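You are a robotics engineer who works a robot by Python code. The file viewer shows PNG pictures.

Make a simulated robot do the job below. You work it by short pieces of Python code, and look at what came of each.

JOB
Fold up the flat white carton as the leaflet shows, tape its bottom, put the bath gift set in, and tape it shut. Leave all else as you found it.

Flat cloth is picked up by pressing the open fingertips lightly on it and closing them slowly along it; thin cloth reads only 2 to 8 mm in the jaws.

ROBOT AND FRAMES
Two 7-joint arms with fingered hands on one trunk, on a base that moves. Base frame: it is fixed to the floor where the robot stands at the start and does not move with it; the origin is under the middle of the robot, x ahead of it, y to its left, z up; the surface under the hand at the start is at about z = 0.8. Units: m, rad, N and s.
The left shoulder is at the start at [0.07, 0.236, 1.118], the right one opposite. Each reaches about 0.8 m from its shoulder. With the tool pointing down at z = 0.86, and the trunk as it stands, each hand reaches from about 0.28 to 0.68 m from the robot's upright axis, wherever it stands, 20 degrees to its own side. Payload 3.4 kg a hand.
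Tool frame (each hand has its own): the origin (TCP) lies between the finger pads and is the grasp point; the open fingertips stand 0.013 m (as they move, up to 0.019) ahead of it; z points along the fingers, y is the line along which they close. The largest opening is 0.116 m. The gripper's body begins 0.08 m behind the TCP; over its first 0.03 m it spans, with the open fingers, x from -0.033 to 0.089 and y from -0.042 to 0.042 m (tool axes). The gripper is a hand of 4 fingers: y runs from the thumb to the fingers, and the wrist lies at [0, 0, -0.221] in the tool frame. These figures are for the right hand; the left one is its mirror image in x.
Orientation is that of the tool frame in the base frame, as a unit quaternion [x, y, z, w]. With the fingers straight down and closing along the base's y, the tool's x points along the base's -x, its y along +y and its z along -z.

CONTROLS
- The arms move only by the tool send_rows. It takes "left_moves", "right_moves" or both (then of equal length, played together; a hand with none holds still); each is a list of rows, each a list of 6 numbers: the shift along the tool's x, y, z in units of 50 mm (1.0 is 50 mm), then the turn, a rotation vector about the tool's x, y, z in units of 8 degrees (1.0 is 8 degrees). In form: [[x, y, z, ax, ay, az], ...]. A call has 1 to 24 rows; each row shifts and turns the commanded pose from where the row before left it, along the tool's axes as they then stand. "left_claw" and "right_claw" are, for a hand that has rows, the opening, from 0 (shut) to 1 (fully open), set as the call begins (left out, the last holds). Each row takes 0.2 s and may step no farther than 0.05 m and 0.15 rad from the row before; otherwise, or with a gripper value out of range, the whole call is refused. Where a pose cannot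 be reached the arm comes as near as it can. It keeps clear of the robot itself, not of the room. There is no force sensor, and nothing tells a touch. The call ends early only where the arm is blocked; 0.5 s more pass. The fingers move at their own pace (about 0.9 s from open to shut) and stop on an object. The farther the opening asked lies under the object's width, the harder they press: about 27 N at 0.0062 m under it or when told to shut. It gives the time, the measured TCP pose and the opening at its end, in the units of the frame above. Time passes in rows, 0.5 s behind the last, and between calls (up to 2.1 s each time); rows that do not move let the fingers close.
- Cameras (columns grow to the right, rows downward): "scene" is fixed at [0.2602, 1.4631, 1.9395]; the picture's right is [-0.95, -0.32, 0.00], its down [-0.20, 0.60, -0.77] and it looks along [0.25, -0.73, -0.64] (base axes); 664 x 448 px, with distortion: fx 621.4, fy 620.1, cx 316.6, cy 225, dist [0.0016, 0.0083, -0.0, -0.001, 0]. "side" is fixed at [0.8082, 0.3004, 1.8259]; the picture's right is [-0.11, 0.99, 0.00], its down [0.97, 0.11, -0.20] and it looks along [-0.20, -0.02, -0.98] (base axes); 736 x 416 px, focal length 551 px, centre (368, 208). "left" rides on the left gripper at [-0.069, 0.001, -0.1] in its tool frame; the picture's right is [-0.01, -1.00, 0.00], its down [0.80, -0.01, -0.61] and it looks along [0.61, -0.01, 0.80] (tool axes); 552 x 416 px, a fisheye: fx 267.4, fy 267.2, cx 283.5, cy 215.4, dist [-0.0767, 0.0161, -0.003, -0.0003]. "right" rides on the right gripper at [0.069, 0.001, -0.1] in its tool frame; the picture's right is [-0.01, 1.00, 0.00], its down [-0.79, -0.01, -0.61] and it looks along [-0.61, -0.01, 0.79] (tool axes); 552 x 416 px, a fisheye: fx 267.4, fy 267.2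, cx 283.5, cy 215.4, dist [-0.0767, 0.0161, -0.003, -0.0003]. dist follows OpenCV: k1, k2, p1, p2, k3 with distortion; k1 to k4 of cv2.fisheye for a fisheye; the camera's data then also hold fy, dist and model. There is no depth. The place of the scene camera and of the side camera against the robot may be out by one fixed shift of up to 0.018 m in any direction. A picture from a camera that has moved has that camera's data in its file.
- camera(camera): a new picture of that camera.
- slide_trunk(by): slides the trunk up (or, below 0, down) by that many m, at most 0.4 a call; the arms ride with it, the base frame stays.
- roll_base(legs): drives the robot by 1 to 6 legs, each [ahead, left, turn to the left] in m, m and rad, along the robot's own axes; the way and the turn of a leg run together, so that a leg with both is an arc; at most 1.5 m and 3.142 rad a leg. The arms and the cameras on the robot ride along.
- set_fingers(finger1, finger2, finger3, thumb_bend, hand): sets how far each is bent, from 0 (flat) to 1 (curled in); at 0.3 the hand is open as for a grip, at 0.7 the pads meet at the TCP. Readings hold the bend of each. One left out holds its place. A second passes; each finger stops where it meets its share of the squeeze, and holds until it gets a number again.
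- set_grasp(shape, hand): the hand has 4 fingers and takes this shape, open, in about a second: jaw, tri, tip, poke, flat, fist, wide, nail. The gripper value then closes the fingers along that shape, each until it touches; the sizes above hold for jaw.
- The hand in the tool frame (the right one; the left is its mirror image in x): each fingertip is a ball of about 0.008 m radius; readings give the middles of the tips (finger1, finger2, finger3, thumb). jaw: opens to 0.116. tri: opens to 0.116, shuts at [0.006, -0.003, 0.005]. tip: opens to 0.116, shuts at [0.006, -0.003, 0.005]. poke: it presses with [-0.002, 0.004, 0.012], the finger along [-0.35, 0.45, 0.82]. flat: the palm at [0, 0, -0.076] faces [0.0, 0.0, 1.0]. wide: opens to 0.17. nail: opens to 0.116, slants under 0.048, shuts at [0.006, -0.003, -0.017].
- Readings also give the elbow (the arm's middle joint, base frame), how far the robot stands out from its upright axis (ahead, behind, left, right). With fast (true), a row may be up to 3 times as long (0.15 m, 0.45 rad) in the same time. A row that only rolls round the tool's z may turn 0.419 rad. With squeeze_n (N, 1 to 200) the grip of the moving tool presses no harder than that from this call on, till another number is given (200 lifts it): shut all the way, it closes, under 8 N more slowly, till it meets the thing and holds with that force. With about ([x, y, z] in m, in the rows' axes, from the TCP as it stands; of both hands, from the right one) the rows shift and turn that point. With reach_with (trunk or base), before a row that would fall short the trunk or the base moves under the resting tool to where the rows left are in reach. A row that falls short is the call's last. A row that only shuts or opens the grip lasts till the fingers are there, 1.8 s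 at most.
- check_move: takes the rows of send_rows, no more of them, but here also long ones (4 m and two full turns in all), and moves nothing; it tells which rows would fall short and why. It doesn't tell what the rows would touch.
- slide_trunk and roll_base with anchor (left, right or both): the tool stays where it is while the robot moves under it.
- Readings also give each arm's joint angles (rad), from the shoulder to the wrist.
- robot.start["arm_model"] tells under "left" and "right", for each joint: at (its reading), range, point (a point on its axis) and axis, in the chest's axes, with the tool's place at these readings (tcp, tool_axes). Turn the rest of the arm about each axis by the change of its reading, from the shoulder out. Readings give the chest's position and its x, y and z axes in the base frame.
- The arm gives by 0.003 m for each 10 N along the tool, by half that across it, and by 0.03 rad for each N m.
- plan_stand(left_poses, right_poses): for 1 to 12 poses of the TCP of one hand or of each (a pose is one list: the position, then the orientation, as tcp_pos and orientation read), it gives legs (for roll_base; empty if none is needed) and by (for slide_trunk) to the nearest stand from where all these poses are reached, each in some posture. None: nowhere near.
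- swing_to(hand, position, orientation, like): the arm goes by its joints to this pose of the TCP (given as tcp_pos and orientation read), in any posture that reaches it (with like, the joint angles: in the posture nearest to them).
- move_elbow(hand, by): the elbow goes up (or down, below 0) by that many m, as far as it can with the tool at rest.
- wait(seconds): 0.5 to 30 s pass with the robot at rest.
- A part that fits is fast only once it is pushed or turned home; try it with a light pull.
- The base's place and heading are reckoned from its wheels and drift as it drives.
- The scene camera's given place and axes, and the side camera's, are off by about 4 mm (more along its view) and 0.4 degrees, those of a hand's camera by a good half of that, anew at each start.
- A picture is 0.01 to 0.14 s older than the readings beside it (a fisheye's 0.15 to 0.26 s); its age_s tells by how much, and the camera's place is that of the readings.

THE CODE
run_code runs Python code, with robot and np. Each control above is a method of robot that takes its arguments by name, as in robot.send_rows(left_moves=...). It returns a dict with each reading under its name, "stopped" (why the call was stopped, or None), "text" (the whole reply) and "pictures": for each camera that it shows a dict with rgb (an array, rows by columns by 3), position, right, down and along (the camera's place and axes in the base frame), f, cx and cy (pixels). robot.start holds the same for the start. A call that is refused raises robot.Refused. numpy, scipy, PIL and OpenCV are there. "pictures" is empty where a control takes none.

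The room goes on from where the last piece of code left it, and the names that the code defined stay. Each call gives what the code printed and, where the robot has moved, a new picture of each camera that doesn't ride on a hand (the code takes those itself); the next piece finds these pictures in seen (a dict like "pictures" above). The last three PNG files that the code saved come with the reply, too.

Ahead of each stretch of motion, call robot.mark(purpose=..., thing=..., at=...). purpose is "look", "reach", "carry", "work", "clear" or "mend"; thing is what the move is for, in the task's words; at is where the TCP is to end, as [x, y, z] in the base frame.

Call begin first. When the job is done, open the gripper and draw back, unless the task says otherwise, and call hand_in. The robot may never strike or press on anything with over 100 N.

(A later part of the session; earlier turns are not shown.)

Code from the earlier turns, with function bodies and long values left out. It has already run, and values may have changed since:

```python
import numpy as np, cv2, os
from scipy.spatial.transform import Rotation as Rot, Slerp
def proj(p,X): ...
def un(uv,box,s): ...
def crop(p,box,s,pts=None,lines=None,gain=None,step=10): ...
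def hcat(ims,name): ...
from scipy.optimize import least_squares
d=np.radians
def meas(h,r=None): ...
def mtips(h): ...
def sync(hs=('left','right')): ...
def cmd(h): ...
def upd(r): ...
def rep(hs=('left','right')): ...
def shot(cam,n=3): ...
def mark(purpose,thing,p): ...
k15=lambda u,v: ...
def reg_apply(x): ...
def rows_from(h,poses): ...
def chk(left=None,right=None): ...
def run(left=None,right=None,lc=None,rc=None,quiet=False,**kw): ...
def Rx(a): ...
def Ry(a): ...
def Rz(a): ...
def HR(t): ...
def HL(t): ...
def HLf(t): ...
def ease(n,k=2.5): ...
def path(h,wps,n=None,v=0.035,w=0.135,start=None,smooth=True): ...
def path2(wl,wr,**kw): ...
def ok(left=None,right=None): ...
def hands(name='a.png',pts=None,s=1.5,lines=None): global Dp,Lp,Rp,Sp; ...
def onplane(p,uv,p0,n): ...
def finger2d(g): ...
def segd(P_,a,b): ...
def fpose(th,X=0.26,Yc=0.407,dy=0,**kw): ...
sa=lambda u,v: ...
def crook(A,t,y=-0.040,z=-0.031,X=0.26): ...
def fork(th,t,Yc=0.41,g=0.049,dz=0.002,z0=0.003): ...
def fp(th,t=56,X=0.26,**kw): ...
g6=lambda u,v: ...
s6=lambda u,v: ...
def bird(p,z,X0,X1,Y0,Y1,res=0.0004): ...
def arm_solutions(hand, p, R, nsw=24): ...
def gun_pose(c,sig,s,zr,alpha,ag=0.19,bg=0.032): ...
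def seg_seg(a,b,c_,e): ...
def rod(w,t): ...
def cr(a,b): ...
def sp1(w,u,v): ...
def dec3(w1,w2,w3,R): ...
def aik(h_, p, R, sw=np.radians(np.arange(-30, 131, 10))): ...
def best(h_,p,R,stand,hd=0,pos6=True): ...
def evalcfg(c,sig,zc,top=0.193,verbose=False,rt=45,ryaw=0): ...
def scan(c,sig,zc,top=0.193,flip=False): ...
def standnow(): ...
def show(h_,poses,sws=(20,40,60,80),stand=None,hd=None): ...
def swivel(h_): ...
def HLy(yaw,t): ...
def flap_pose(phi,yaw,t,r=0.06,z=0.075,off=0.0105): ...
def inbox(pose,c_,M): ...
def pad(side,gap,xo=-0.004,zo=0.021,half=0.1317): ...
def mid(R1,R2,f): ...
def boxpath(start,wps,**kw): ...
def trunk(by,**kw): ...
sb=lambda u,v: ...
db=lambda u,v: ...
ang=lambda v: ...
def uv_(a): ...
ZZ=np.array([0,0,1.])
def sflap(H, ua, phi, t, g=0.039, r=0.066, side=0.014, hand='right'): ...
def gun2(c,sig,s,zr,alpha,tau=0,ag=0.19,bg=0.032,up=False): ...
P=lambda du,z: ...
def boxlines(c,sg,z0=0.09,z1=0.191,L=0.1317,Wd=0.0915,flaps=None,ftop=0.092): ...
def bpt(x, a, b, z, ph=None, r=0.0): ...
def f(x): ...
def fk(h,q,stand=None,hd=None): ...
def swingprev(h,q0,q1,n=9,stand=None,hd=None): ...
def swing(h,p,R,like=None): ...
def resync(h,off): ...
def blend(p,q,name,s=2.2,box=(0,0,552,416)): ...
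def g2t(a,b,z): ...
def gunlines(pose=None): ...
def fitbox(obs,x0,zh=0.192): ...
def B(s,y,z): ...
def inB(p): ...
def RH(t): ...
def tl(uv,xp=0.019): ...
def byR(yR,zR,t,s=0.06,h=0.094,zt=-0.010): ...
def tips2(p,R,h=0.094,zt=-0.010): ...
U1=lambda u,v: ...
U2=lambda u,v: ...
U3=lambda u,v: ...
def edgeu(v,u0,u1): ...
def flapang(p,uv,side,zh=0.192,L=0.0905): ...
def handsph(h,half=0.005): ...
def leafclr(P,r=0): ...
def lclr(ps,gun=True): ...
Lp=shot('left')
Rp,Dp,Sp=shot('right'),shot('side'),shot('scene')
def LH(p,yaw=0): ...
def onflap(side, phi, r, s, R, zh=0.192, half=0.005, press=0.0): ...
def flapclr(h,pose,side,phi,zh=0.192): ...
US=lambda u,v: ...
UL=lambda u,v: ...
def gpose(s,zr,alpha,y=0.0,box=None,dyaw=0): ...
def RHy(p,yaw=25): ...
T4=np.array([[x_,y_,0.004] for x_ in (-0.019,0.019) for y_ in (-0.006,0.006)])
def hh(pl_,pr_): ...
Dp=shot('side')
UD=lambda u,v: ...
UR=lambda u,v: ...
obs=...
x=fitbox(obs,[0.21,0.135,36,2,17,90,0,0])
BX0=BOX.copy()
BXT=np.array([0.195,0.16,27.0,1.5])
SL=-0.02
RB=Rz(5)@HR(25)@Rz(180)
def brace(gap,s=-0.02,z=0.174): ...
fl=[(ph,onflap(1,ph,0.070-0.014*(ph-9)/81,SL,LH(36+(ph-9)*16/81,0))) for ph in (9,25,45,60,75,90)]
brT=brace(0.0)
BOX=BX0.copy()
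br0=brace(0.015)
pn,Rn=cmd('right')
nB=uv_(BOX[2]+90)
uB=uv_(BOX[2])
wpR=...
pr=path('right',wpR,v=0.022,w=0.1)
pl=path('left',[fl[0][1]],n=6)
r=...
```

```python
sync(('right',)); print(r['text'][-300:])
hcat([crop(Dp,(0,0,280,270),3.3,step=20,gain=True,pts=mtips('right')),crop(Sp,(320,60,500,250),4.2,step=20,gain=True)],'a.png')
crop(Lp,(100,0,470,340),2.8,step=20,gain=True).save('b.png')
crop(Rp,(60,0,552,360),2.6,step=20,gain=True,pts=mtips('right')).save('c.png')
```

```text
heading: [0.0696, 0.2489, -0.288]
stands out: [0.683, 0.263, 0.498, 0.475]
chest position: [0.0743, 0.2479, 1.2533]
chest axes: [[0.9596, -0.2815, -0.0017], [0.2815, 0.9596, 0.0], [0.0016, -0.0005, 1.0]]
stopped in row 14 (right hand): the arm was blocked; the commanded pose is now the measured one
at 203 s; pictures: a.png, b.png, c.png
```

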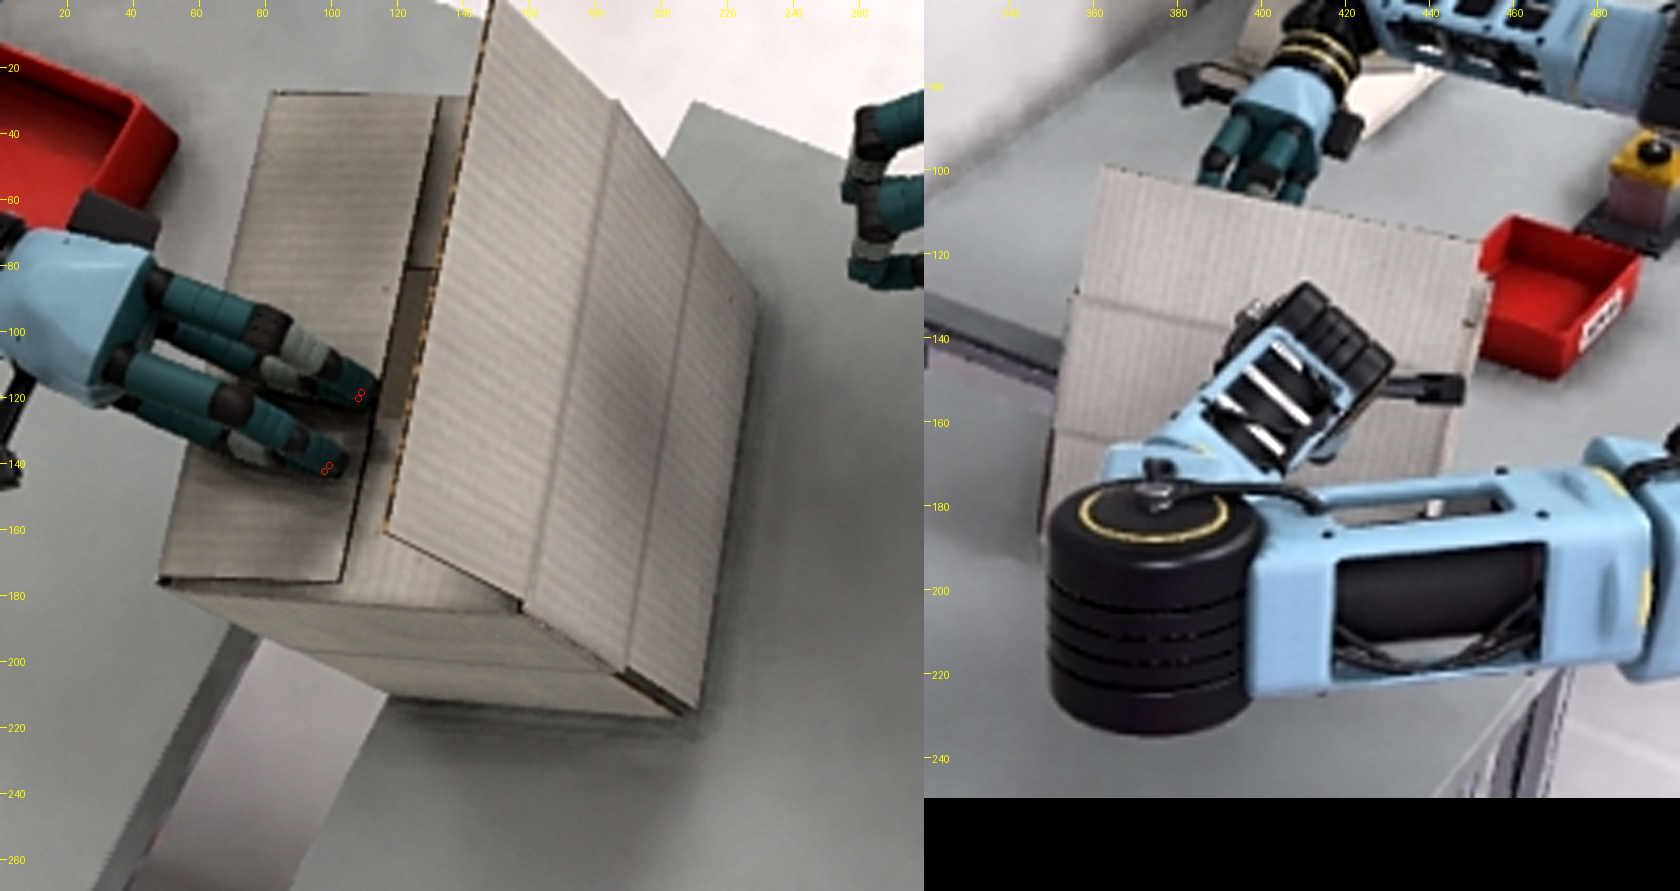

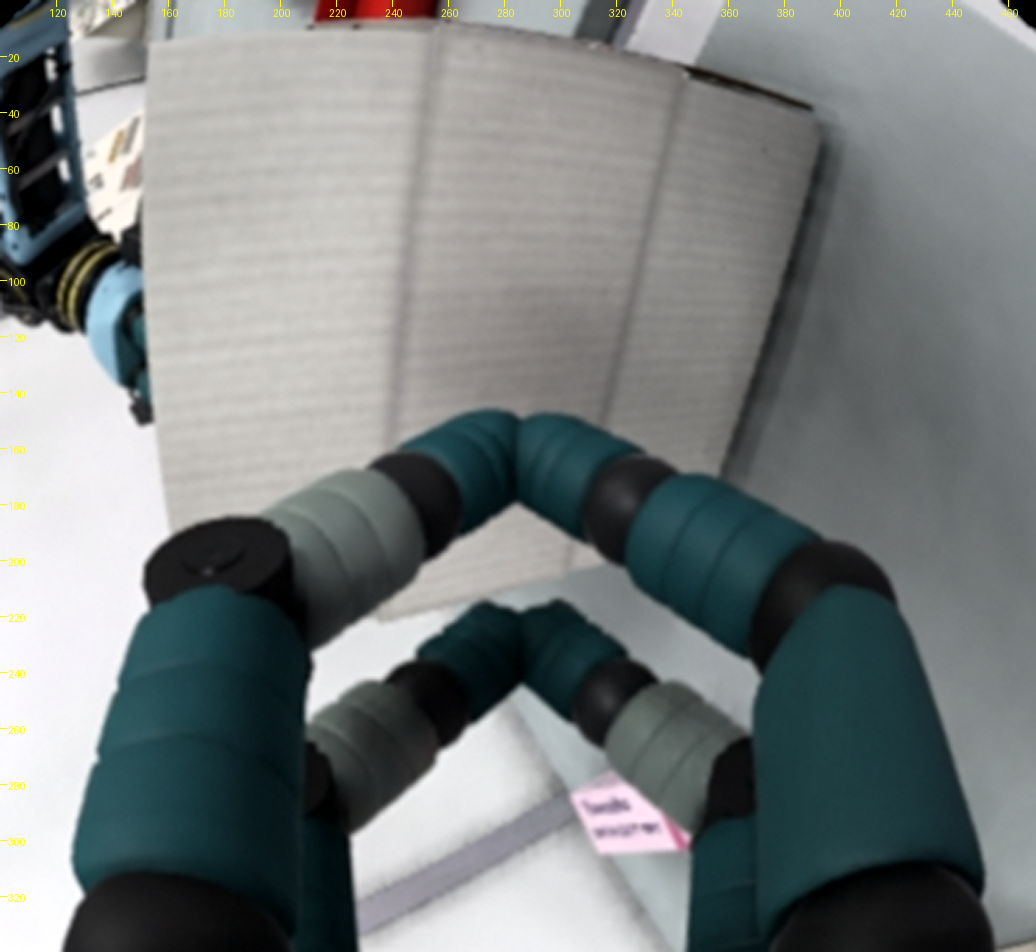

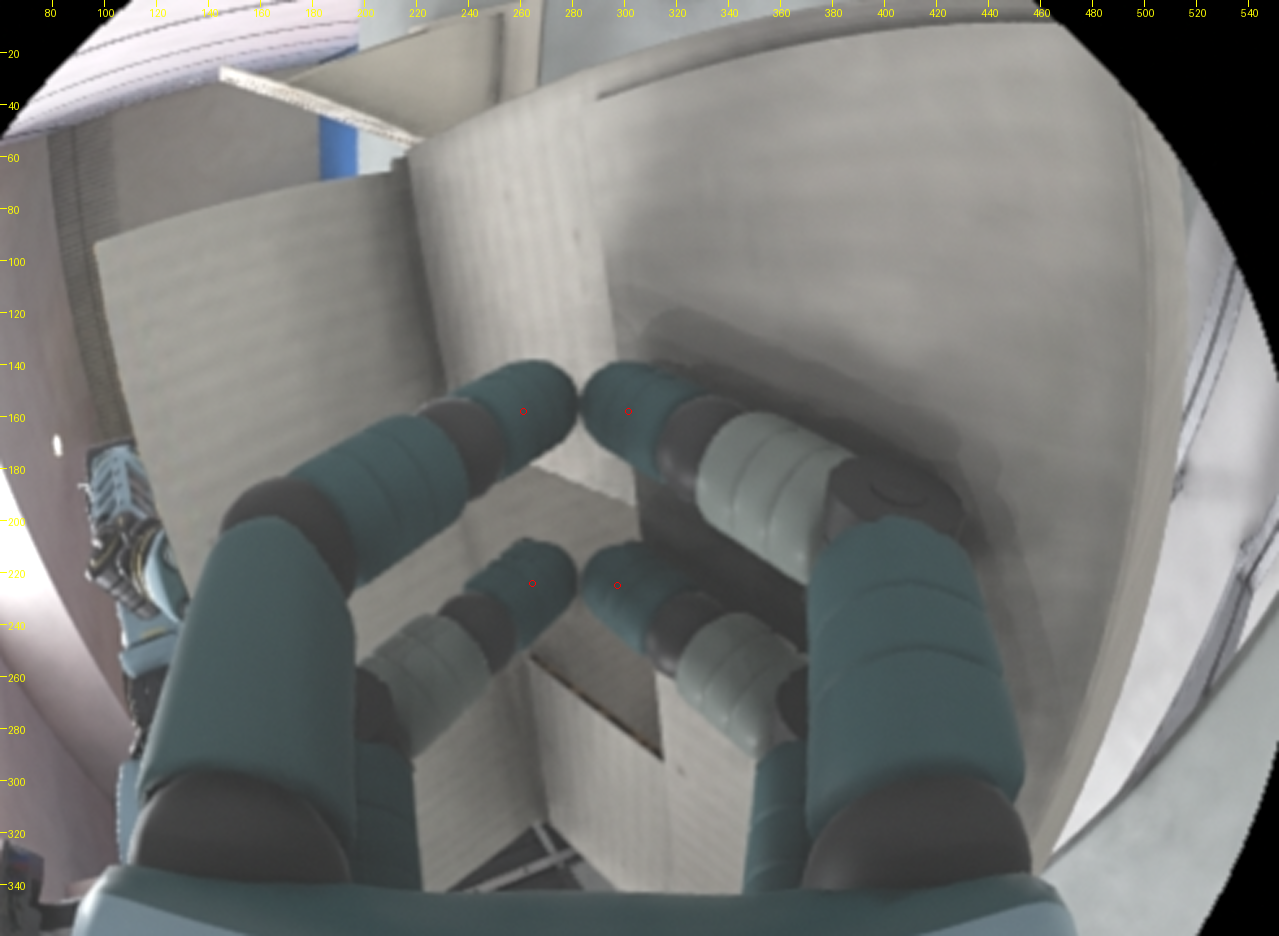

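```python
UD=lambda u,v:un((u,v),(0,0),3.3); US=lambda u,v:un((u-924,v),(320,60),4.2); UL=lambda u,v:un((u,v),(100,0),2.8); UR=lambda u,v:un((u,v),(60,0),2.6)
# level: 'f' flap edge, 'h' hinge, 'w' wall bottom, 'g' standing flap bottom
obs6=[(Dp,UD(275,94),-1,-1,'h'),(Dp,UD(440,97),-1,-1,'f'),(Dp,UD(341,581),1,-1,'f'),(Dp,UD(168,578),1,-1,'h'),(Dp,UD(386,532),1,1,'f'),(Dp,UD(521,602),1,1,'h'),(Dp,UD(614,103),-1,1,'h'),
 (Dp,UD(627,668),1,1,'w'),(Dp,UD(699,214),-1,1,'w'),(Dp,UD(698,708),1,1,'g'),(Dp,UD(759,300),-1,1,'g'),
 (Sp,US(1103,166),1,1,'f'),(Sp,US(1480,244),-1,1,'f'),(Sp,US(1074,297),1,1,'h'),(Sp,US(1056,430),1,1,'w'),
 (Lp,UL(149,42),-1,1,'f'),(Lp,UL(435,29),-1,1,'h'),(Lp,UL(688,78),-1,1,'w'),(Lp,UL(820,122),-1,1,'g'),(Lp,UL(384,619),1,1,'h'),
 (Rp,UR(95,242),1,1,'f'),(Rp,UR(395,172),1,1,'h'),(Rp,UR(597,97),1,-1,'f')]
def loc6(x,a,b,lv):
    sk=x[6]; p=np.array([a*0.128+b*0.09*np.sin(d(sk)),b*0.0905,0.192])
    if lv=='f': ph=x[7] if b>0 else x[8]; p=p+0.0905*np.array([0,-b*np.sin(d(ph)),np.cos(d(ph))])
    if lv in 'wg': p[2]=0.088
    if lv=='g': p=p+0.088*np.array([0,b*np.sin(d(x[9])),-np.cos(d(x[9]))])
    return p
def M6(x): return Rz(x[3])@Ry(x[4])@Rx(x[5])
def fit6(obs,x0):
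    def f_(x):
        return np.r_[np.concatenate([proj(p,x[:3]+M6(x)@loc6(x,a,b,lv)+([x[10],x[11],0] if p is Dp else 0))[0]-uv for p,uv,a,b,lv in obs]),(x[10:]-[-0.005,-0.003])*300]
    s=least_squares(f_,x0,loss='soft_l1'); print(np.round(s.x,4),np.round(s.fun,1)); return s.x
x6=fit6(obs6,np.array([0.27,0.06,0.01,15,0,12,2,9,80,0,0,0.]))
W6=lambda p:x6[:3]+M6(x6)@np.array(p,float)
for nm,p in (('foot NR',(-0.13,-0.09,0)),('foot FR',(0.13,-0.09,0)),('foot FL',(0.13,0.09,0)),('foot NL',(-0.13,0.09,0)),('COM',(0,0,0.145)),('hinge NR',(-0.13,-0.09,0.192)),('hinge FR',(0.13,-0.09,0.192)),('hinge NL',(-0.13,0.09,0.192)),('hinge FL',(0.13,0.09,0.192))): print(nm,np.round(W6(p),4))
print(np.round(mtips('right'),4)); print(np.round((mtips('right')-x6[:3])@M6(x6),4))
pm,Rm=meas('right'); S=handsph('right',0.008); print(np.round(((pm+S[:,:3]@Rm.T)-x6[:3])@M6(x6),3)[[9,21,3,15]])
```

```text
[ 0.2509  0.0473  0.003  18.0398 -3.4453  8.2442  1.5955  7.3285 91.5369 -0.3913 -0.0059 -0.0037] [ 0.9  1.7  1.8  0.8  1.2  1.6 -0.7  0.5 -0.1 -0.2  0.4 -0.5 -0.6  0.1 -0.7 -1.2 -0.1 -0.5 -1.  -0.1 -0.2 -3.3 -2.4 -0.5 -1.  -0.4 -0.8 -0.6 -1.4  0.2  0.
 -0.9 -0.5  1.  -1.3 -0.2  0.7  0.7 -2.9 -1.1  1.2  0.4  0.9 -1.3 -0.7  2.  -0.3 -0.2]
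foot NR [ 0.1559 -0.0773 -0.0177]
foot FR [ 0.4026  0.0031 -0.0021]
foot FL [0.346  0.172  0.0237]
foot NL [0.0992 0.0916 0.0081]
COM [0.2492 0.0249 0.1463]
hinge NR [ 0.1535 -0.107   0.172 ]
hinge FR [ 0.4003 -0.0266  0.1876]
hinge NL [0.0969 0.0619 0.1978]
hinge FL [0.3437 0.1423 0.2134]
[[0.3171 0.0236 0.2064]
 [0.2793 0.021  0.206 ]
 [0.2782 0.0297 0.2205]
 [0.3154 0.0331 0.2213]]
[[ 0.0677 -0.014   0.2038]
 [ 0.031  -0.0046  0.2043]
 [ 0.0335  0.006   0.2172]
 [ 0.0699 -0.0024  0.217 ]]
[[ 0.019 -0.054  0.201]
 [ 0.056 -0.062  0.201]
 [ 0.031 -0.005  0.267]
 [ 0.068 -0.013  0.267]]
at 203 s; pictures: none, as the robot has not moved
```

```python
Mb=M6(x6); cb=x6[:3].copy()
def pinchL(s,r,pitch,lat,phi=7.3):
    # in box frame; pitch in the flap's plane (wrist toward the robot), lat = lean of the hand with the flap
    e_=np.array([0,-np.sin(d(phi)),np.cos(d(phi))]); P_=np.array([s,0.0905,0.192])+r*e_
    R=Rx(lat)@Ry(-(90-pitch))@HL(90)
    return P_-0.004*R[:,2],R
for pitch,lat in ((60,7),(60,0),(65,0),(70,-5),(55,3)):
    rel=pinchL(-0.045,0.062,pitch,lat); P_=inbox(rel,cb,Mb); w=P_[0]-0.221*P_[1][:,2]
    print(pitch,lat,'z',np.round(P_[1][:,2],2),'wrist',np.round(w,3),'cam',np.round((P_[0]+P_[1]@[-0.072,0,-0.1]-cb)@Mb,3),'hh',hh(P_,meas('right')))
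    show('left',[P_,inbox(rel,[0.195,0.16,0],Rz(27))],(60,90))
```

```text
60 7 z [ 0.45  0.39 -0.8 ] wrist [ 0.077 -0.015  0.443] cam [-0.159  0.076  0.307] hh 0.0645
[0.177 0.07  0.266] 
[0.116 0.212 0.257] 90:(1.7|1.2 -2.0 0.6) 90:(1.7|-1.9 2.0 -2.6)
60 0 z [ 0.49  0.29 -0.83] wrist [0.07  0.007 0.448] cam [-0.159  0.083  0.308] hh 0.0684
[0.177 0.071 0.266] 
[0.116 0.212 0.257] 90:(1.8|1.1 -1.9 0.6) 90:(1.8|-2.0 1.9 -2.5)
65 0 z [ 0.41  0.27 -0.87] wrist [0.086 0.011 0.458] cam [-0.154  0.083  0.317] hh 0.0655
[0.178 0.071 0.266] 
[0.116 0.212 0.257] 90:(1.8|1.2 -1.8 0.6) 90:(1.8|-1.9 1.8 -2.5)
70 -5 z [ 0.36  0.17 -0.92] wrist [0.098 0.033 0.469] cam [-0.148  0.089  0.326] hh 0.0657
[0.178 0.071 0.266] 
[0.116 0.213 0.257] 90:(1.9|1.3 -1.7 0.6) 90:(1.9|-1.9 1.7 -2.5)
55 3 z [ 0.54  0.34 -0.77] wrist [ 0.057 -0.006  0.435] cam [-0.164  0.08   0.297] hh 0.0696
[0.177 0.07  0.266] 
[0.115 0.212 0.257] 90:(1.8|1.1 -2.0 0.6) 90:(1.8|-2.0 2.0 -2.5)
at 203 s; pictures: none, as the robot has not moved
```

```python
st,hd=standnow()
for s_ in (-0.045,-0.08):
  for pitch in (65,75,90,100):
    o=[]
    for lat in (0,-8,-14,-20):
        P_=inbox(pinchL(s_,0.062,pitch,lat),cb,Mb); row=[]
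        for dz in (0,0.06):
            ss=[q for q in aik('left',P_[0]+[0,0,dz]-st,P_[1],np.radians([70,90,110])) if q[1][5]<0]
            row.append('/'.join('%d:%.1f,%.1f'%(round(q[0]),q[1][3],q[1][5]) for q in ss) or '-')
        o.append('%d[%s | %s]'%(lat,*row))
    print(s_,pitch,*o)
```

```text
-0.045 65 0[- | -] -8[- | -] -14[70:1.2,-1.8/90:1.2,-1.6/110:1.2,-1.5 | 90:1.1,-1.7/110:1.1,-1.5] -20[70:1.3,-1.7/90:1.3,-1.6/110:1.3,-1.4 | 70:1.3,-1.8/90:1.3,-1.6/110:1.3,-1.4]
-0.045 75 0[- | -] -8[- | -] -14[70:1.1,-1.7/90:1.1,-1.6/110:1.1,-1.4 | 90:1.0,-1.7/110:1.0,-1.5] -20[70:1.2,-1.6/90:1.2,-1.5/110:1.2,-1.3 | 70:1.2,-1.7/90:1.2,-1.6/110:1.2,-1.4]
-0.045 90 0[- | -] -8[- | -] -14[70:0.9,-1.7/90:0.9,-1.5/110:0.9,-1.4 | 90:0.8,-1.6/110:0.8,-1.5] -20[70:1.1,-1.6/90:1.1,-1.4/110:1.1,-1.2 | 70:1.0,-1.7/90:1.0,-1.5/110:1.0,-1.4]
-0.045 100 0[- | -] -8[- | -] -14[90:0.7,-1.5 | -] -20[70:0.9,-1.6/90:0.9,-1.4/110:0.9,-1.3 | 70:0.8,-1.7/90:0.8,-1.5/110:0.8,-1.4]
-0.08 65 0[- | -] -8[- | -] -14[- | -] -20[70:1.4,-1.8/90:1.4,-1.6/110:1.4,-1.4 | 70:1.3,-1.8/90:1.3,-1.7/110:1.3,-1.5]
-0.08 75 0[- | -] -8[- | -] -14[70:1.2,-1.8/90:1.2,-1.6/110:1.2,-1.4 | 90:1.1,-1.7/110:1.1,-1.5] -20[70:1.3,-1.7/90:1.3,-1.5/110:1.3,-1.3 | 70:1.3,-1.8/90:1.3,-1.6/110:1.3,-1.4]
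-0.08 90 0[- | -] -8[- | -] -14[70:1.0,-1.7/90:1.0,-1.5/110:1.0,-1.4 | 90:1.0,-1.6/110:1.0,-1.5] -20[70:1.2,-1.6/90:1.2,-1.4/110:1.2,-1.2 | 70:1.1,-1.7/90:1.1,-1.5/110:1.1,-1.3]
-0.08 100 0[- | -] -8[- | -] -14[70:0.9,-1.7/90:0.9,-1.5/110:0.9,-1.4 | 90:0.8,-1.6/110:0.8,-1.5] -20[70:1.1,-1.6/90:1.1,-1.4/110:1.1,-1.2 | 70:1.0,-1.7/90:1.0,-1.5/110:1.0,-1.4]
at 203 s; pictures: none, as the robot has not moved
```

```python
resync('left',[-0.001,-0.0014,-0.0003])
relL=pinchL(-0.055,0.066,87,-19); PL=inbox(relL,cb,Mb); eW=Mb@np.array([0,-np.sin(d(7.3)),np.cos(d(7.3))])
pn,Rn=cmd('left'); pre=(PL[0]+0.05*eW+0.004*Mb[:,1],PL[1])
pl=path('left',[(np.array([0.15,0.16,0.325]),mid(Rn,PL[1],0.6)),pre],v=0.03,w=0.12)
pl2=path('left',[PL],start=pre,n=5)
print(len(pl),[float(hh(a,meas('right'))) for a in pl+pl2]); print(np.round([(a[0]-cb)@Mb for a in pl],3))
if ok(pl+pl2):
    mark('mend','carton: left long flap',PL[0])
    r=run(pl,None,lc=0.38); rep(('right',))
    def lines6(x):
        W=lambda a,b,lv:x[:3]+M6(x)@loc6(x,a,b,lv)
        return [(W(-1,b,lv),W(1,b,lv)) for b in (-1,1) for lv in 'fhw']+[(W(a,b,'f'),W(a,b,'h')) for a in (-1,1) for b in (-1,1)]+[(W(a,-1,'h'),W(a,1,'h')) for a in (-1,1)]
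    hands('a.png',lines=lines6(x6))
```

```text
10 [0.2306, 0.224, 0.2105, 0.1948, 0.1768, 0.1556, 0.1326, 0.1095, 0.0958, 0.0915, 0.0902, 0.0857, 0.0788, 0.0751, 0.0735]
[[-0.038  0.247  0.237]
 [-0.038  0.24   0.251]
 [-0.038  0.226  0.274]
 [-0.039  0.208  0.291]
 [-0.041  0.188  0.301]
 [-0.044  0.164  0.305]
 [-0.047  0.137  0.308]
 [-0.051  0.107  0.31 ]
 [-0.054  0.088  0.311]
 [-0.055  0.081  0.311]]
left tcp [0.1712 0.0577 0.3166] err mm [ 1.9 -0.5 -1.8] rot deg [0.2 0.7 0.1] gap 0.0436 q [ 1.89 -0.32 -1.69  1.    1.83 -1.38  0.05] elbow [0.03 0.37 0.53]
t 206.1 stopped None base [-0.286  0.25 ] chest z 0.454
right tcp [0.2959 0.0219 0.2191] err mm [-1.7 -0.9  3.6] rot deg [0.9 0.1 0.1] gap 0.0 q [ 1.11  0.58 -0.85  0.59 -1.09  1.69 -1.76] elbow [ 0.01 -0.12  0.36]
t 206.1 stopped None base [-0.286  0.25 ] chest z 0.454
at 206 s; pictures: scene, side, a.png
```

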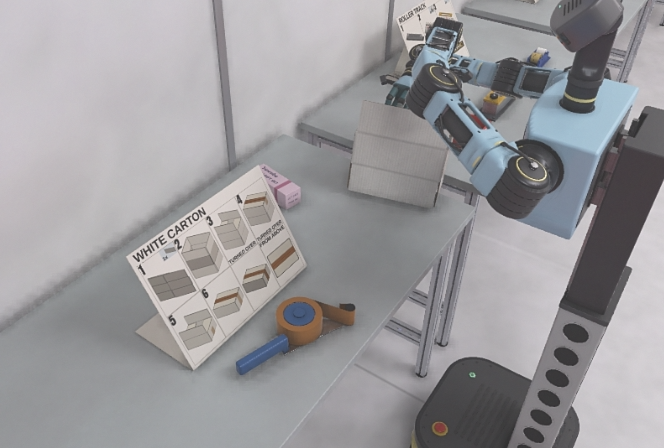

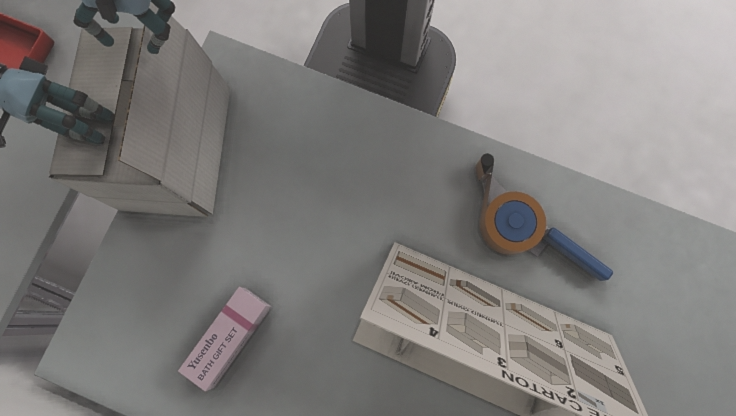

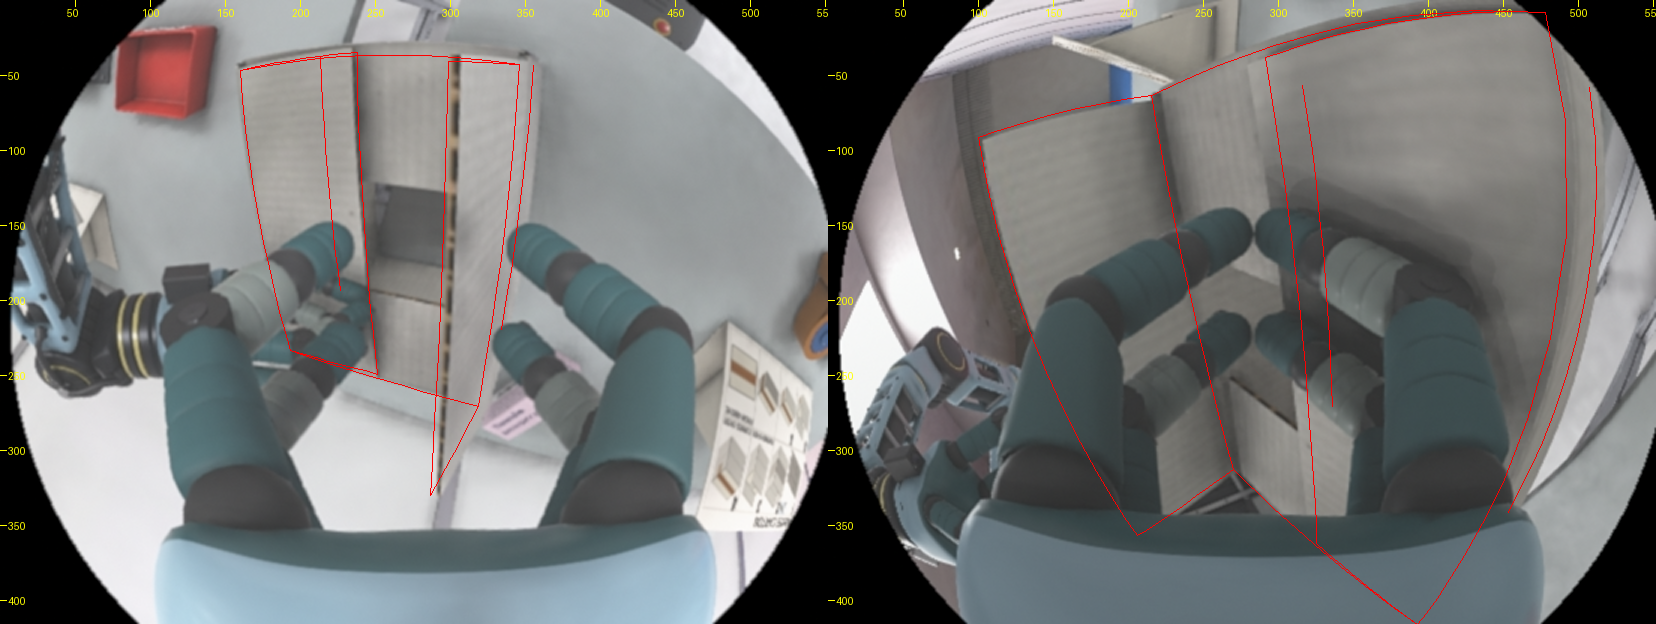

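```python
resync('left',[0.0015,-0.0005,-0.0015])
PL=(PL[0]+0.003*Mb[:,1],PL[1])
r=run(path('left',[PL],n=5),None,quiet=True)
r=run([PL],None,lc=0.0,squeeze_n=20); rep(('right',))
print(np.round((mtips('left')-cb)@Mb,4))
hands('a.png',lines=lines6(x6))
```

```text
left tcp [0.1679 0.0718 0.2704] err mm [-0.2  0.9  0.3] rot deg [0.3 0.6 0.2] gap 0.002 q [ 1.83 -0.25 -1.76  1.15  1.78 -1.28  0.12] elbow [0.04 0.39 0.52]
t 210.1 stopped None base [-0.286  0.25 ] chest z 0.454
right tcp [0.2964 0.0203 0.2181] err mm [-1.2 -2.6  2.6] rot deg [0.8 0.1 0.1] gap 0.0 q [ 1.11  0.58 -0.85  0.58 -1.09  1.7  -1.77] elbow [ 0.01 -0.12  0.36]
t 210.1 stopped None base [-0.286  0.25 ] chest z 0.454
[[-0.0735  0.077   0.2602]
 [-0.0362  0.0777  0.2616]
 [-0.0362  0.091   0.2567]
 [-0.0733  0.0911  0.2558]]
at 210 s; pictures: scene, side, a.png
```

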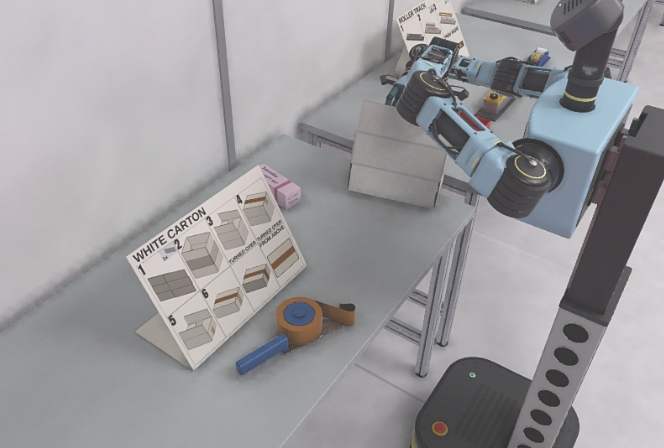

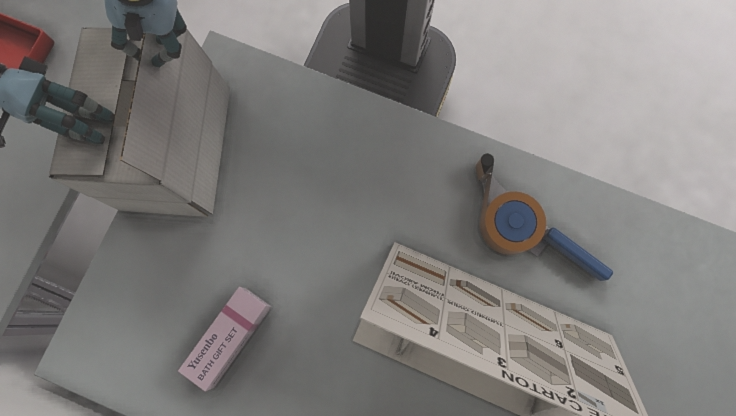

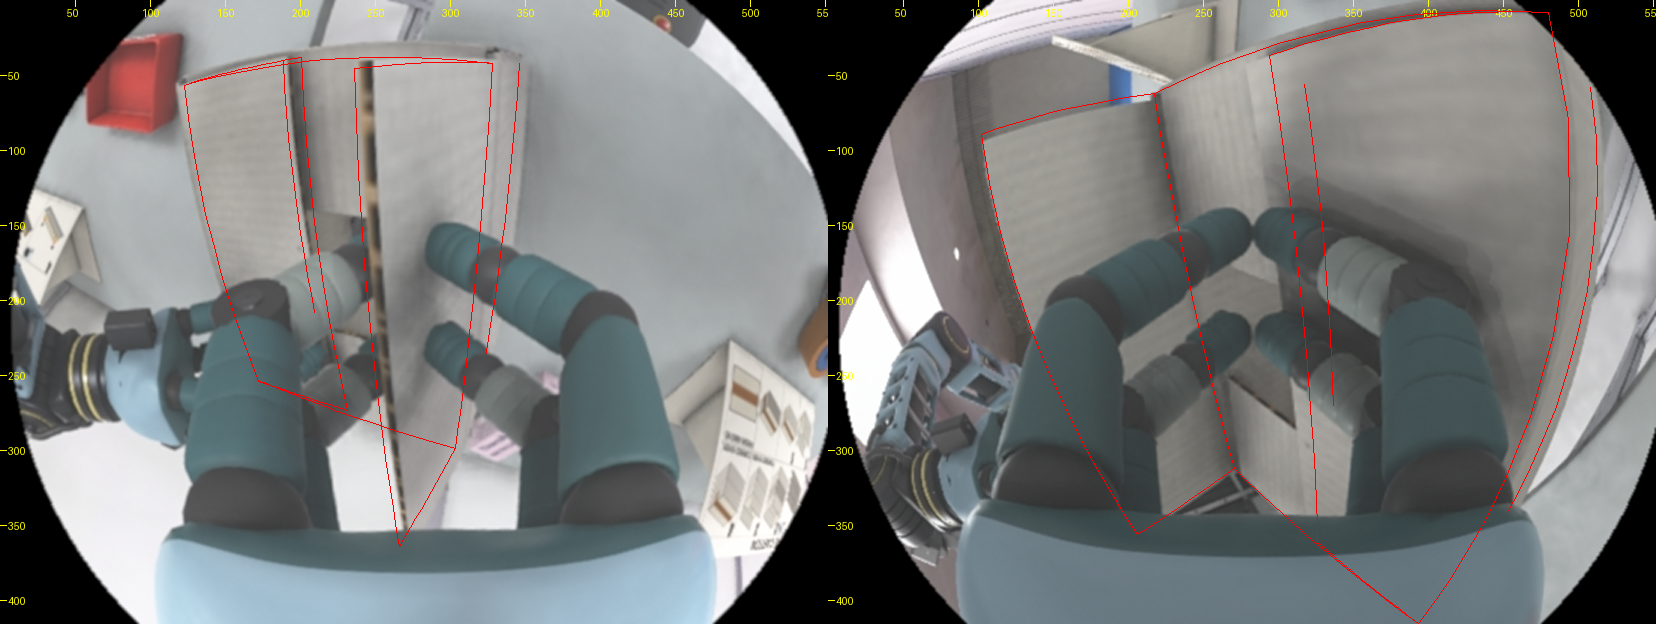

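```python
pn,Rn=cmd('right')
pr=path('right',[(pn+[0,0,0.04],Rn),(pn+[-0.012,-0.015,0.085],Rn)],n=7)
rel=(Mb.T@(cmd('left')[0]-cb),Mb.T@cmd('left')[1])
zb=Mb[:,2]; ax_=np.cross(zb,ZZ); Q=Rot.from_rotvec(ax_/np.linalg.norm(ax_)*np.arccos(zb[2])).as_matrix(); pv=np.array([0.25,0,0])
c1=pv+Q@(cb-pv); M1=Q@Mb; print(c1,ang(M1[:,0])); c1[2]=0
BXT=np.array([0.195,0.165,27.0,1.5])
bp=boxpath((cb,Mb),[(c1+[0,0.002,0],M1),(c1+[-0.01,0.04,0],mid(M1,Rz(27),0.2)),(np.r_[BXT[:2],0],Rz(27))],v=0.014,w=0.035)
pl=[inbox(rel,c,M) for c,M in bp]; print(len(pl),np.round([a[0] for a in pl[:8]],3))
if ok(pl,pr):
    mark('mend','carton',pl[-1][0])
    r=run(None,pr)
    Dp=shot('side'); crop(Dp,(0,0,280,270),2.5,step=20,gain=True,lines=lines6(x6)).save('b.png')
    r=run(pl[:8],None)
    hands('a.png')
```

```text
[ 0.2509  0.0472 -0.0044] 18.2881661867806
17 [[0.168 0.073 0.27 ]
 [0.169 0.078 0.269]
 [0.169 0.087 0.267]
 [0.17  0.096 0.265]
 [0.171 0.105 0.263]
 [0.171 0.114 0.261]
 [0.169 0.121 0.261]
 [0.164 0.136 0.261]]
right tcp [0.2841 0.0061 0.3012] err mm [-1.5 -1.8  0.7] rot deg [0.6 0.2 0.2] gap 0.0 q [ 1.15  0.73 -0.8   0.86 -1.03  1.73 -1.54] elbow [-0.01 -0.15  0.38]
t 212.7 stopped None base [-0.286  0.25 ] chest z 0.455
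left tcp [0.1637 0.1385 0.2621] err mm [-0.5  2.1  0.9] rot deg [0.2 0.5 0.1] gap 0.002 q [ 1.84  0.12 -1.78  1.6   1.71 -1.08  0.24] elbow [0.05 0.49 0.52]
t 214.9 stopped None base [-0.286  0.25 ] chest z 0.454
at 215 s; pictures: scene, side, b.png, a.png
```

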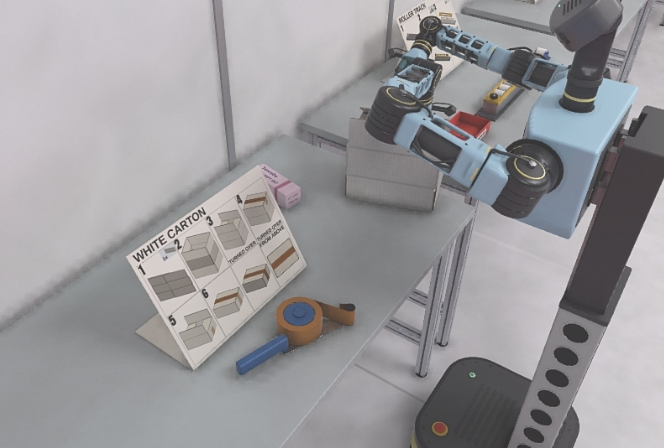

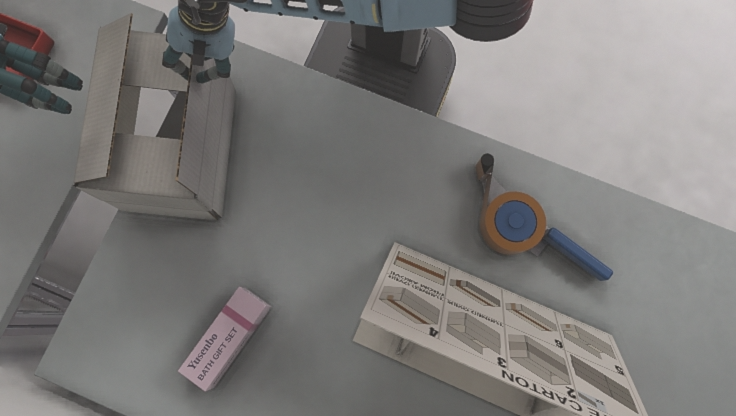

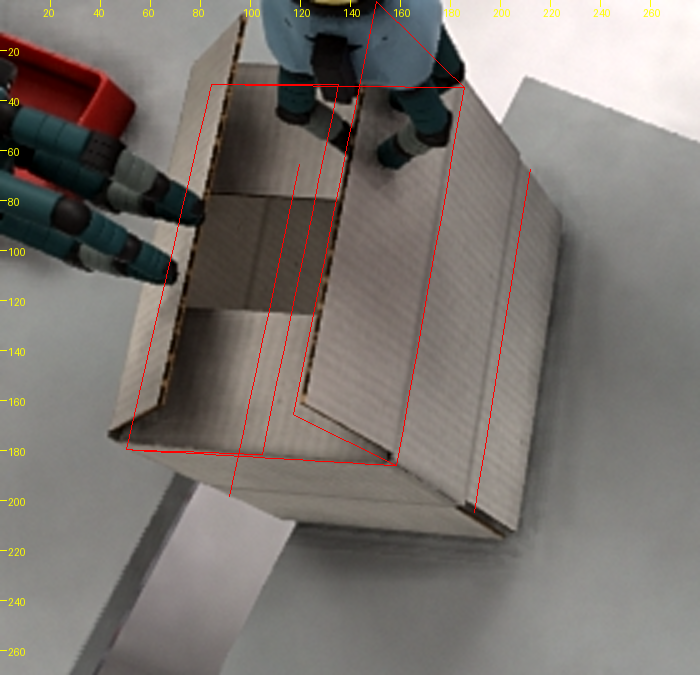

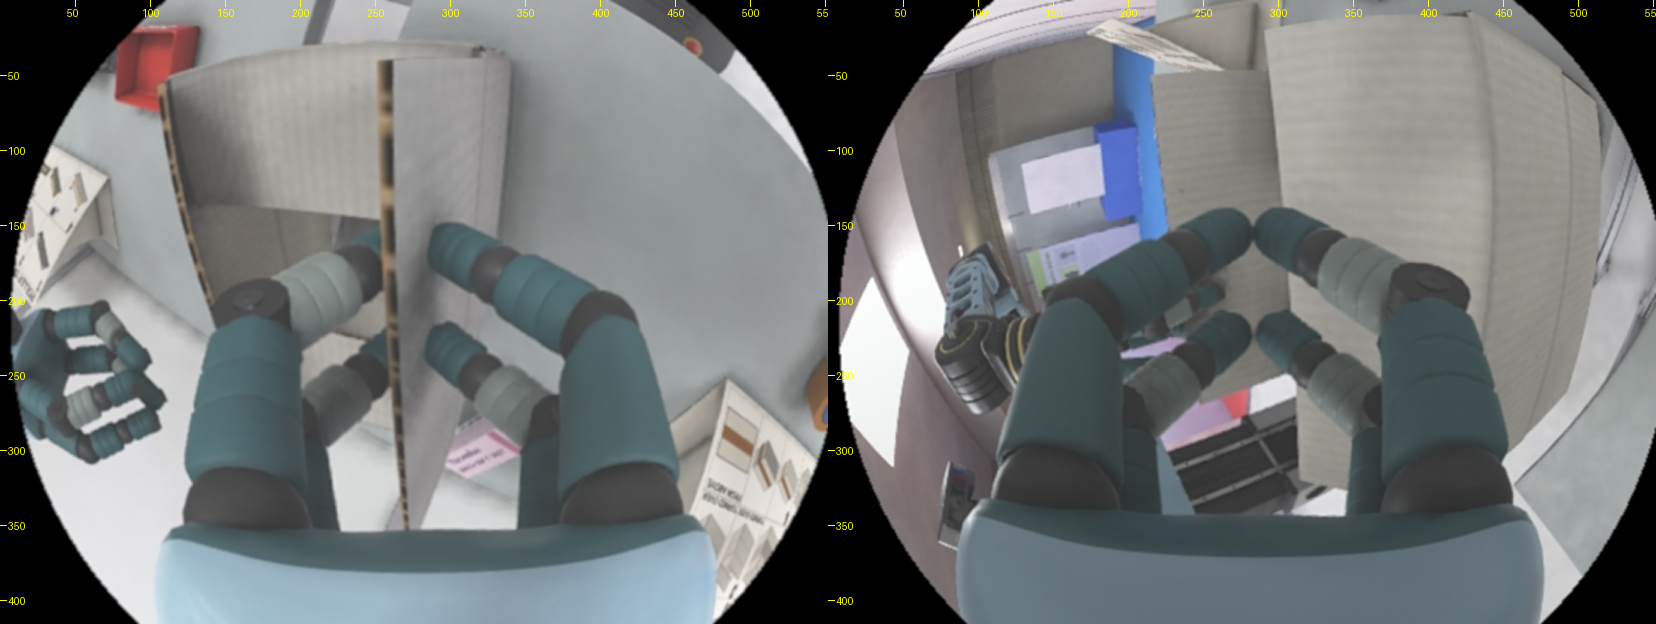

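```python
r=run(pl[8:],None)
BOX=BXT.copy()
hands('a.png',lines=boxlines(BOX,BOX[2],flaps=(7,45)))
hcat([crop(Dp,(110,0,330,240),3.6,step=20,lines=boxlines(BOX,BOX[2],flaps=(7,45))),crop(Sp,(320,90,490,250),4.5,step=20)],'b.png')
```

```text
left tcp [0.1079 0.2187 0.2621] err mm [1.3 1.8 0.9] rot deg [0.5 0.4 0.1] gap 0.0023 q [ 1.93  0.42 -1.84  2.06  1.6  -1.06  0.56] elbow [0.03 0.57 0.54]
t 217.1 stopped None base [-0.286  0.25 ] chest z 0.456
at 217 s; pictures: scene, side, a.png, b.png
```

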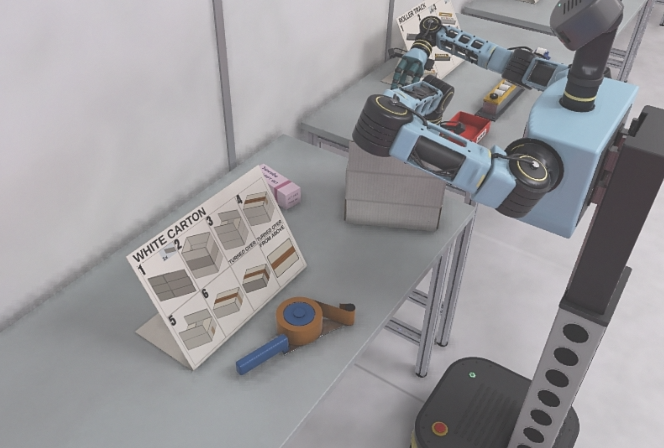

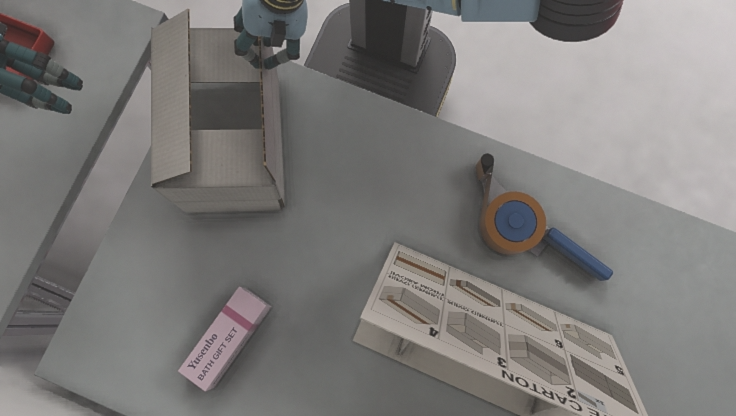

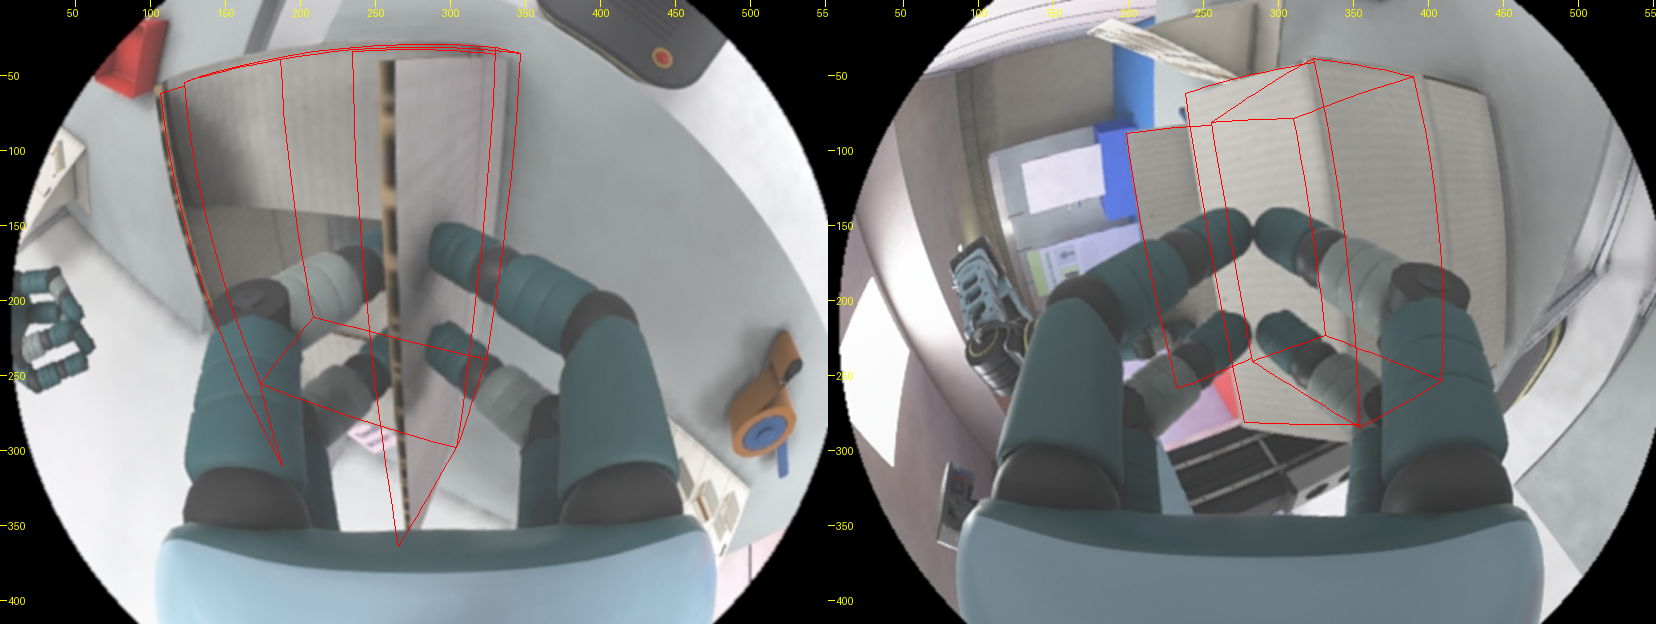

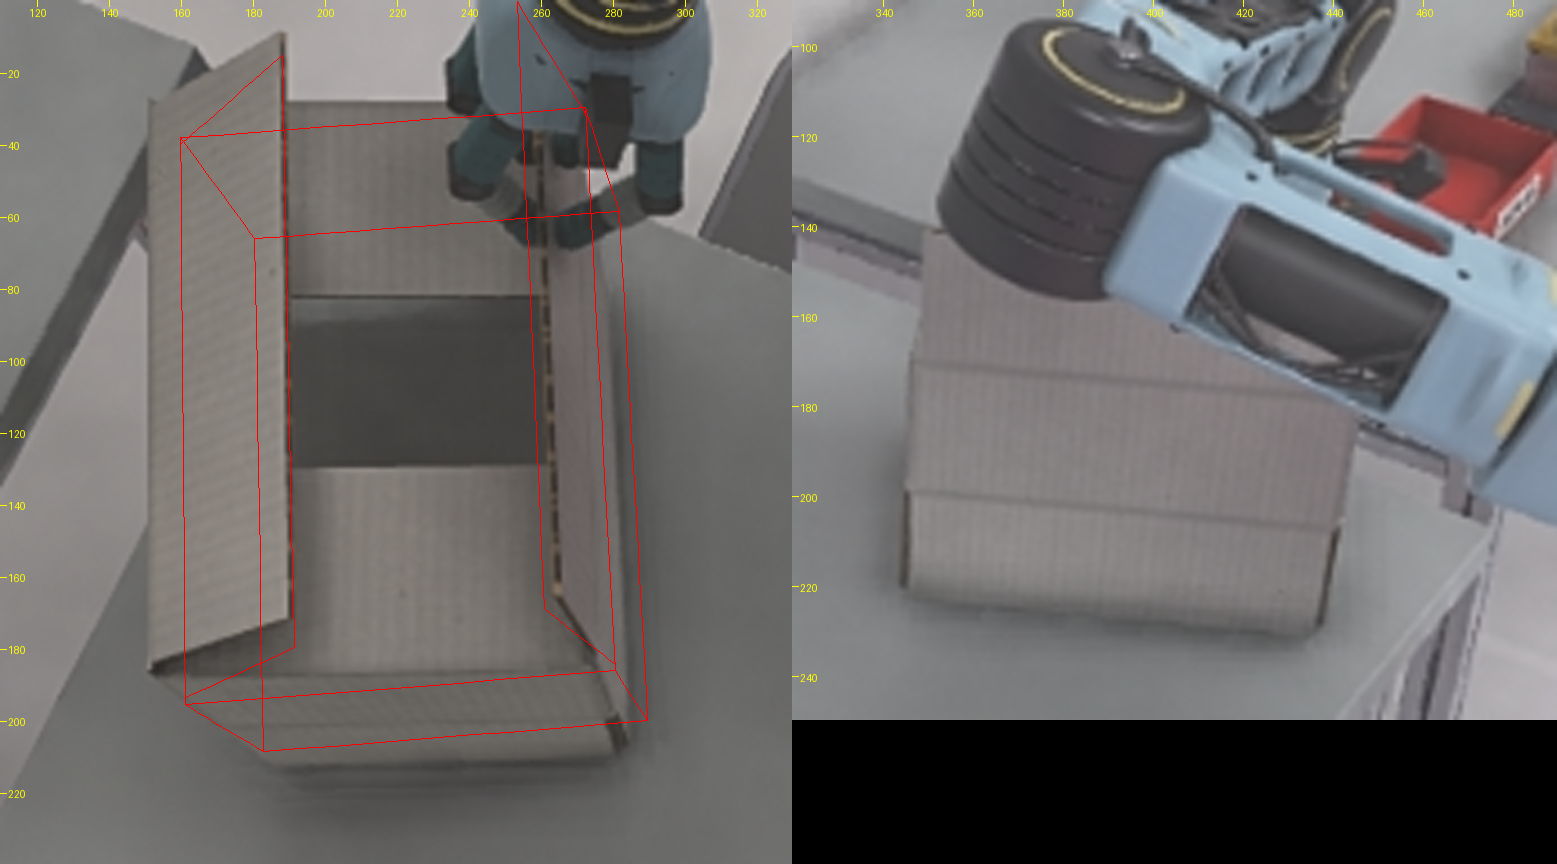

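```python
UD=lambda u,v:un((u,v),(110,0),3.6); US=lambda u,v:un((u-792,v),(320,90),4.5); KR=lambda u,v:k15(u-828,v)
obs6=[(Dp,UD(151,103),-1,-1,'h'),(Dp,UD(283,33),-1,-1,'f'),(Dp,UD(290,617),1,-1,'f'),(Dp,UD(152,664),1,-1,'h'),(Dp,UD(558,596),1,1,'f'),(Dp,UD(597,664),1,1,'h'),(Dp,UD(618,714),1,1,'w'),(Dp,UD(628,748),1,1,'g'),
 (Sp,US(923,230),1,1,'f'),(Sp,US(914,362),1,1,'h'),(Sp,US(910,491),1,1,'w'),(Sp,US(908,588),1,1,'g'),(Sp,US(1335,527),-1,1,'w'),(Sp,US(1318,627),-1,1,'g'),
 (Lp,k15(387,61),-1,1,'f'),(Lp,k15(476,57),-1,1,'h'),(Rp,KR(1190,96),1,-1,'f'),(Rp,KR(1318,63),1,-1,'h'),(Rp,KR(1423,77),1,-1,'w'),(Rp,KR(1129,135),1,1,'f')]
x6=fit6(obs6,np.array([0.2,0.15,0.0,27,0,-3,2,7,47,0,0,0.]))
for nm,p in (('foot NR',(-0.13,-0.09,0)),('foot FR',(0.13,-0.09,0)),('foot FL',(0.13,0.09,0)),('foot NL',(-0.13,0.09,0))): print(nm,np.round(W6(p),4))
print(np.round((mtips('left')-x6[:3])@M6(x6),4))
```

```text
[ 0.2007  0.146   0.0041 26.3055  0.4569 -3.3108  1.1867  1.6849 49.5583 -2.2124 -0.0063 -0.002 ] [ 2.8  2.2  0.2  0.3 -0.2  1.6  1.9  0.9  0.1 -0.  -1.7 -3.2 -1.  -2.5 -1.1 -1.7 -1.8  0.2 -0.6 -0.6 -0.5  0.4 -0.6  1.3 -2.   0.6 -2.   0.9 -0.   0.  -0.7
 -0.4 -0.5  0.7 -3.9  1.   1.   3.6 -0.5 -1.2 -0.4  0.3]
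foot NR [0.124  0.0078 0.0103]
foot FR [0.3571 0.123  0.0083]
foot FL [ 0.2774  0.2841 -0.0021]
foot NL [ 0.0443  0.1689 -0.0001]
[[-0.071   0.0819  0.2608]
 [-0.0334  0.0821  0.2626]
 [-0.034   0.0955  0.2591]
 [-0.0714  0.0962  0.2575]]
at 217 s; pictures: none, as the robot has not moved
```

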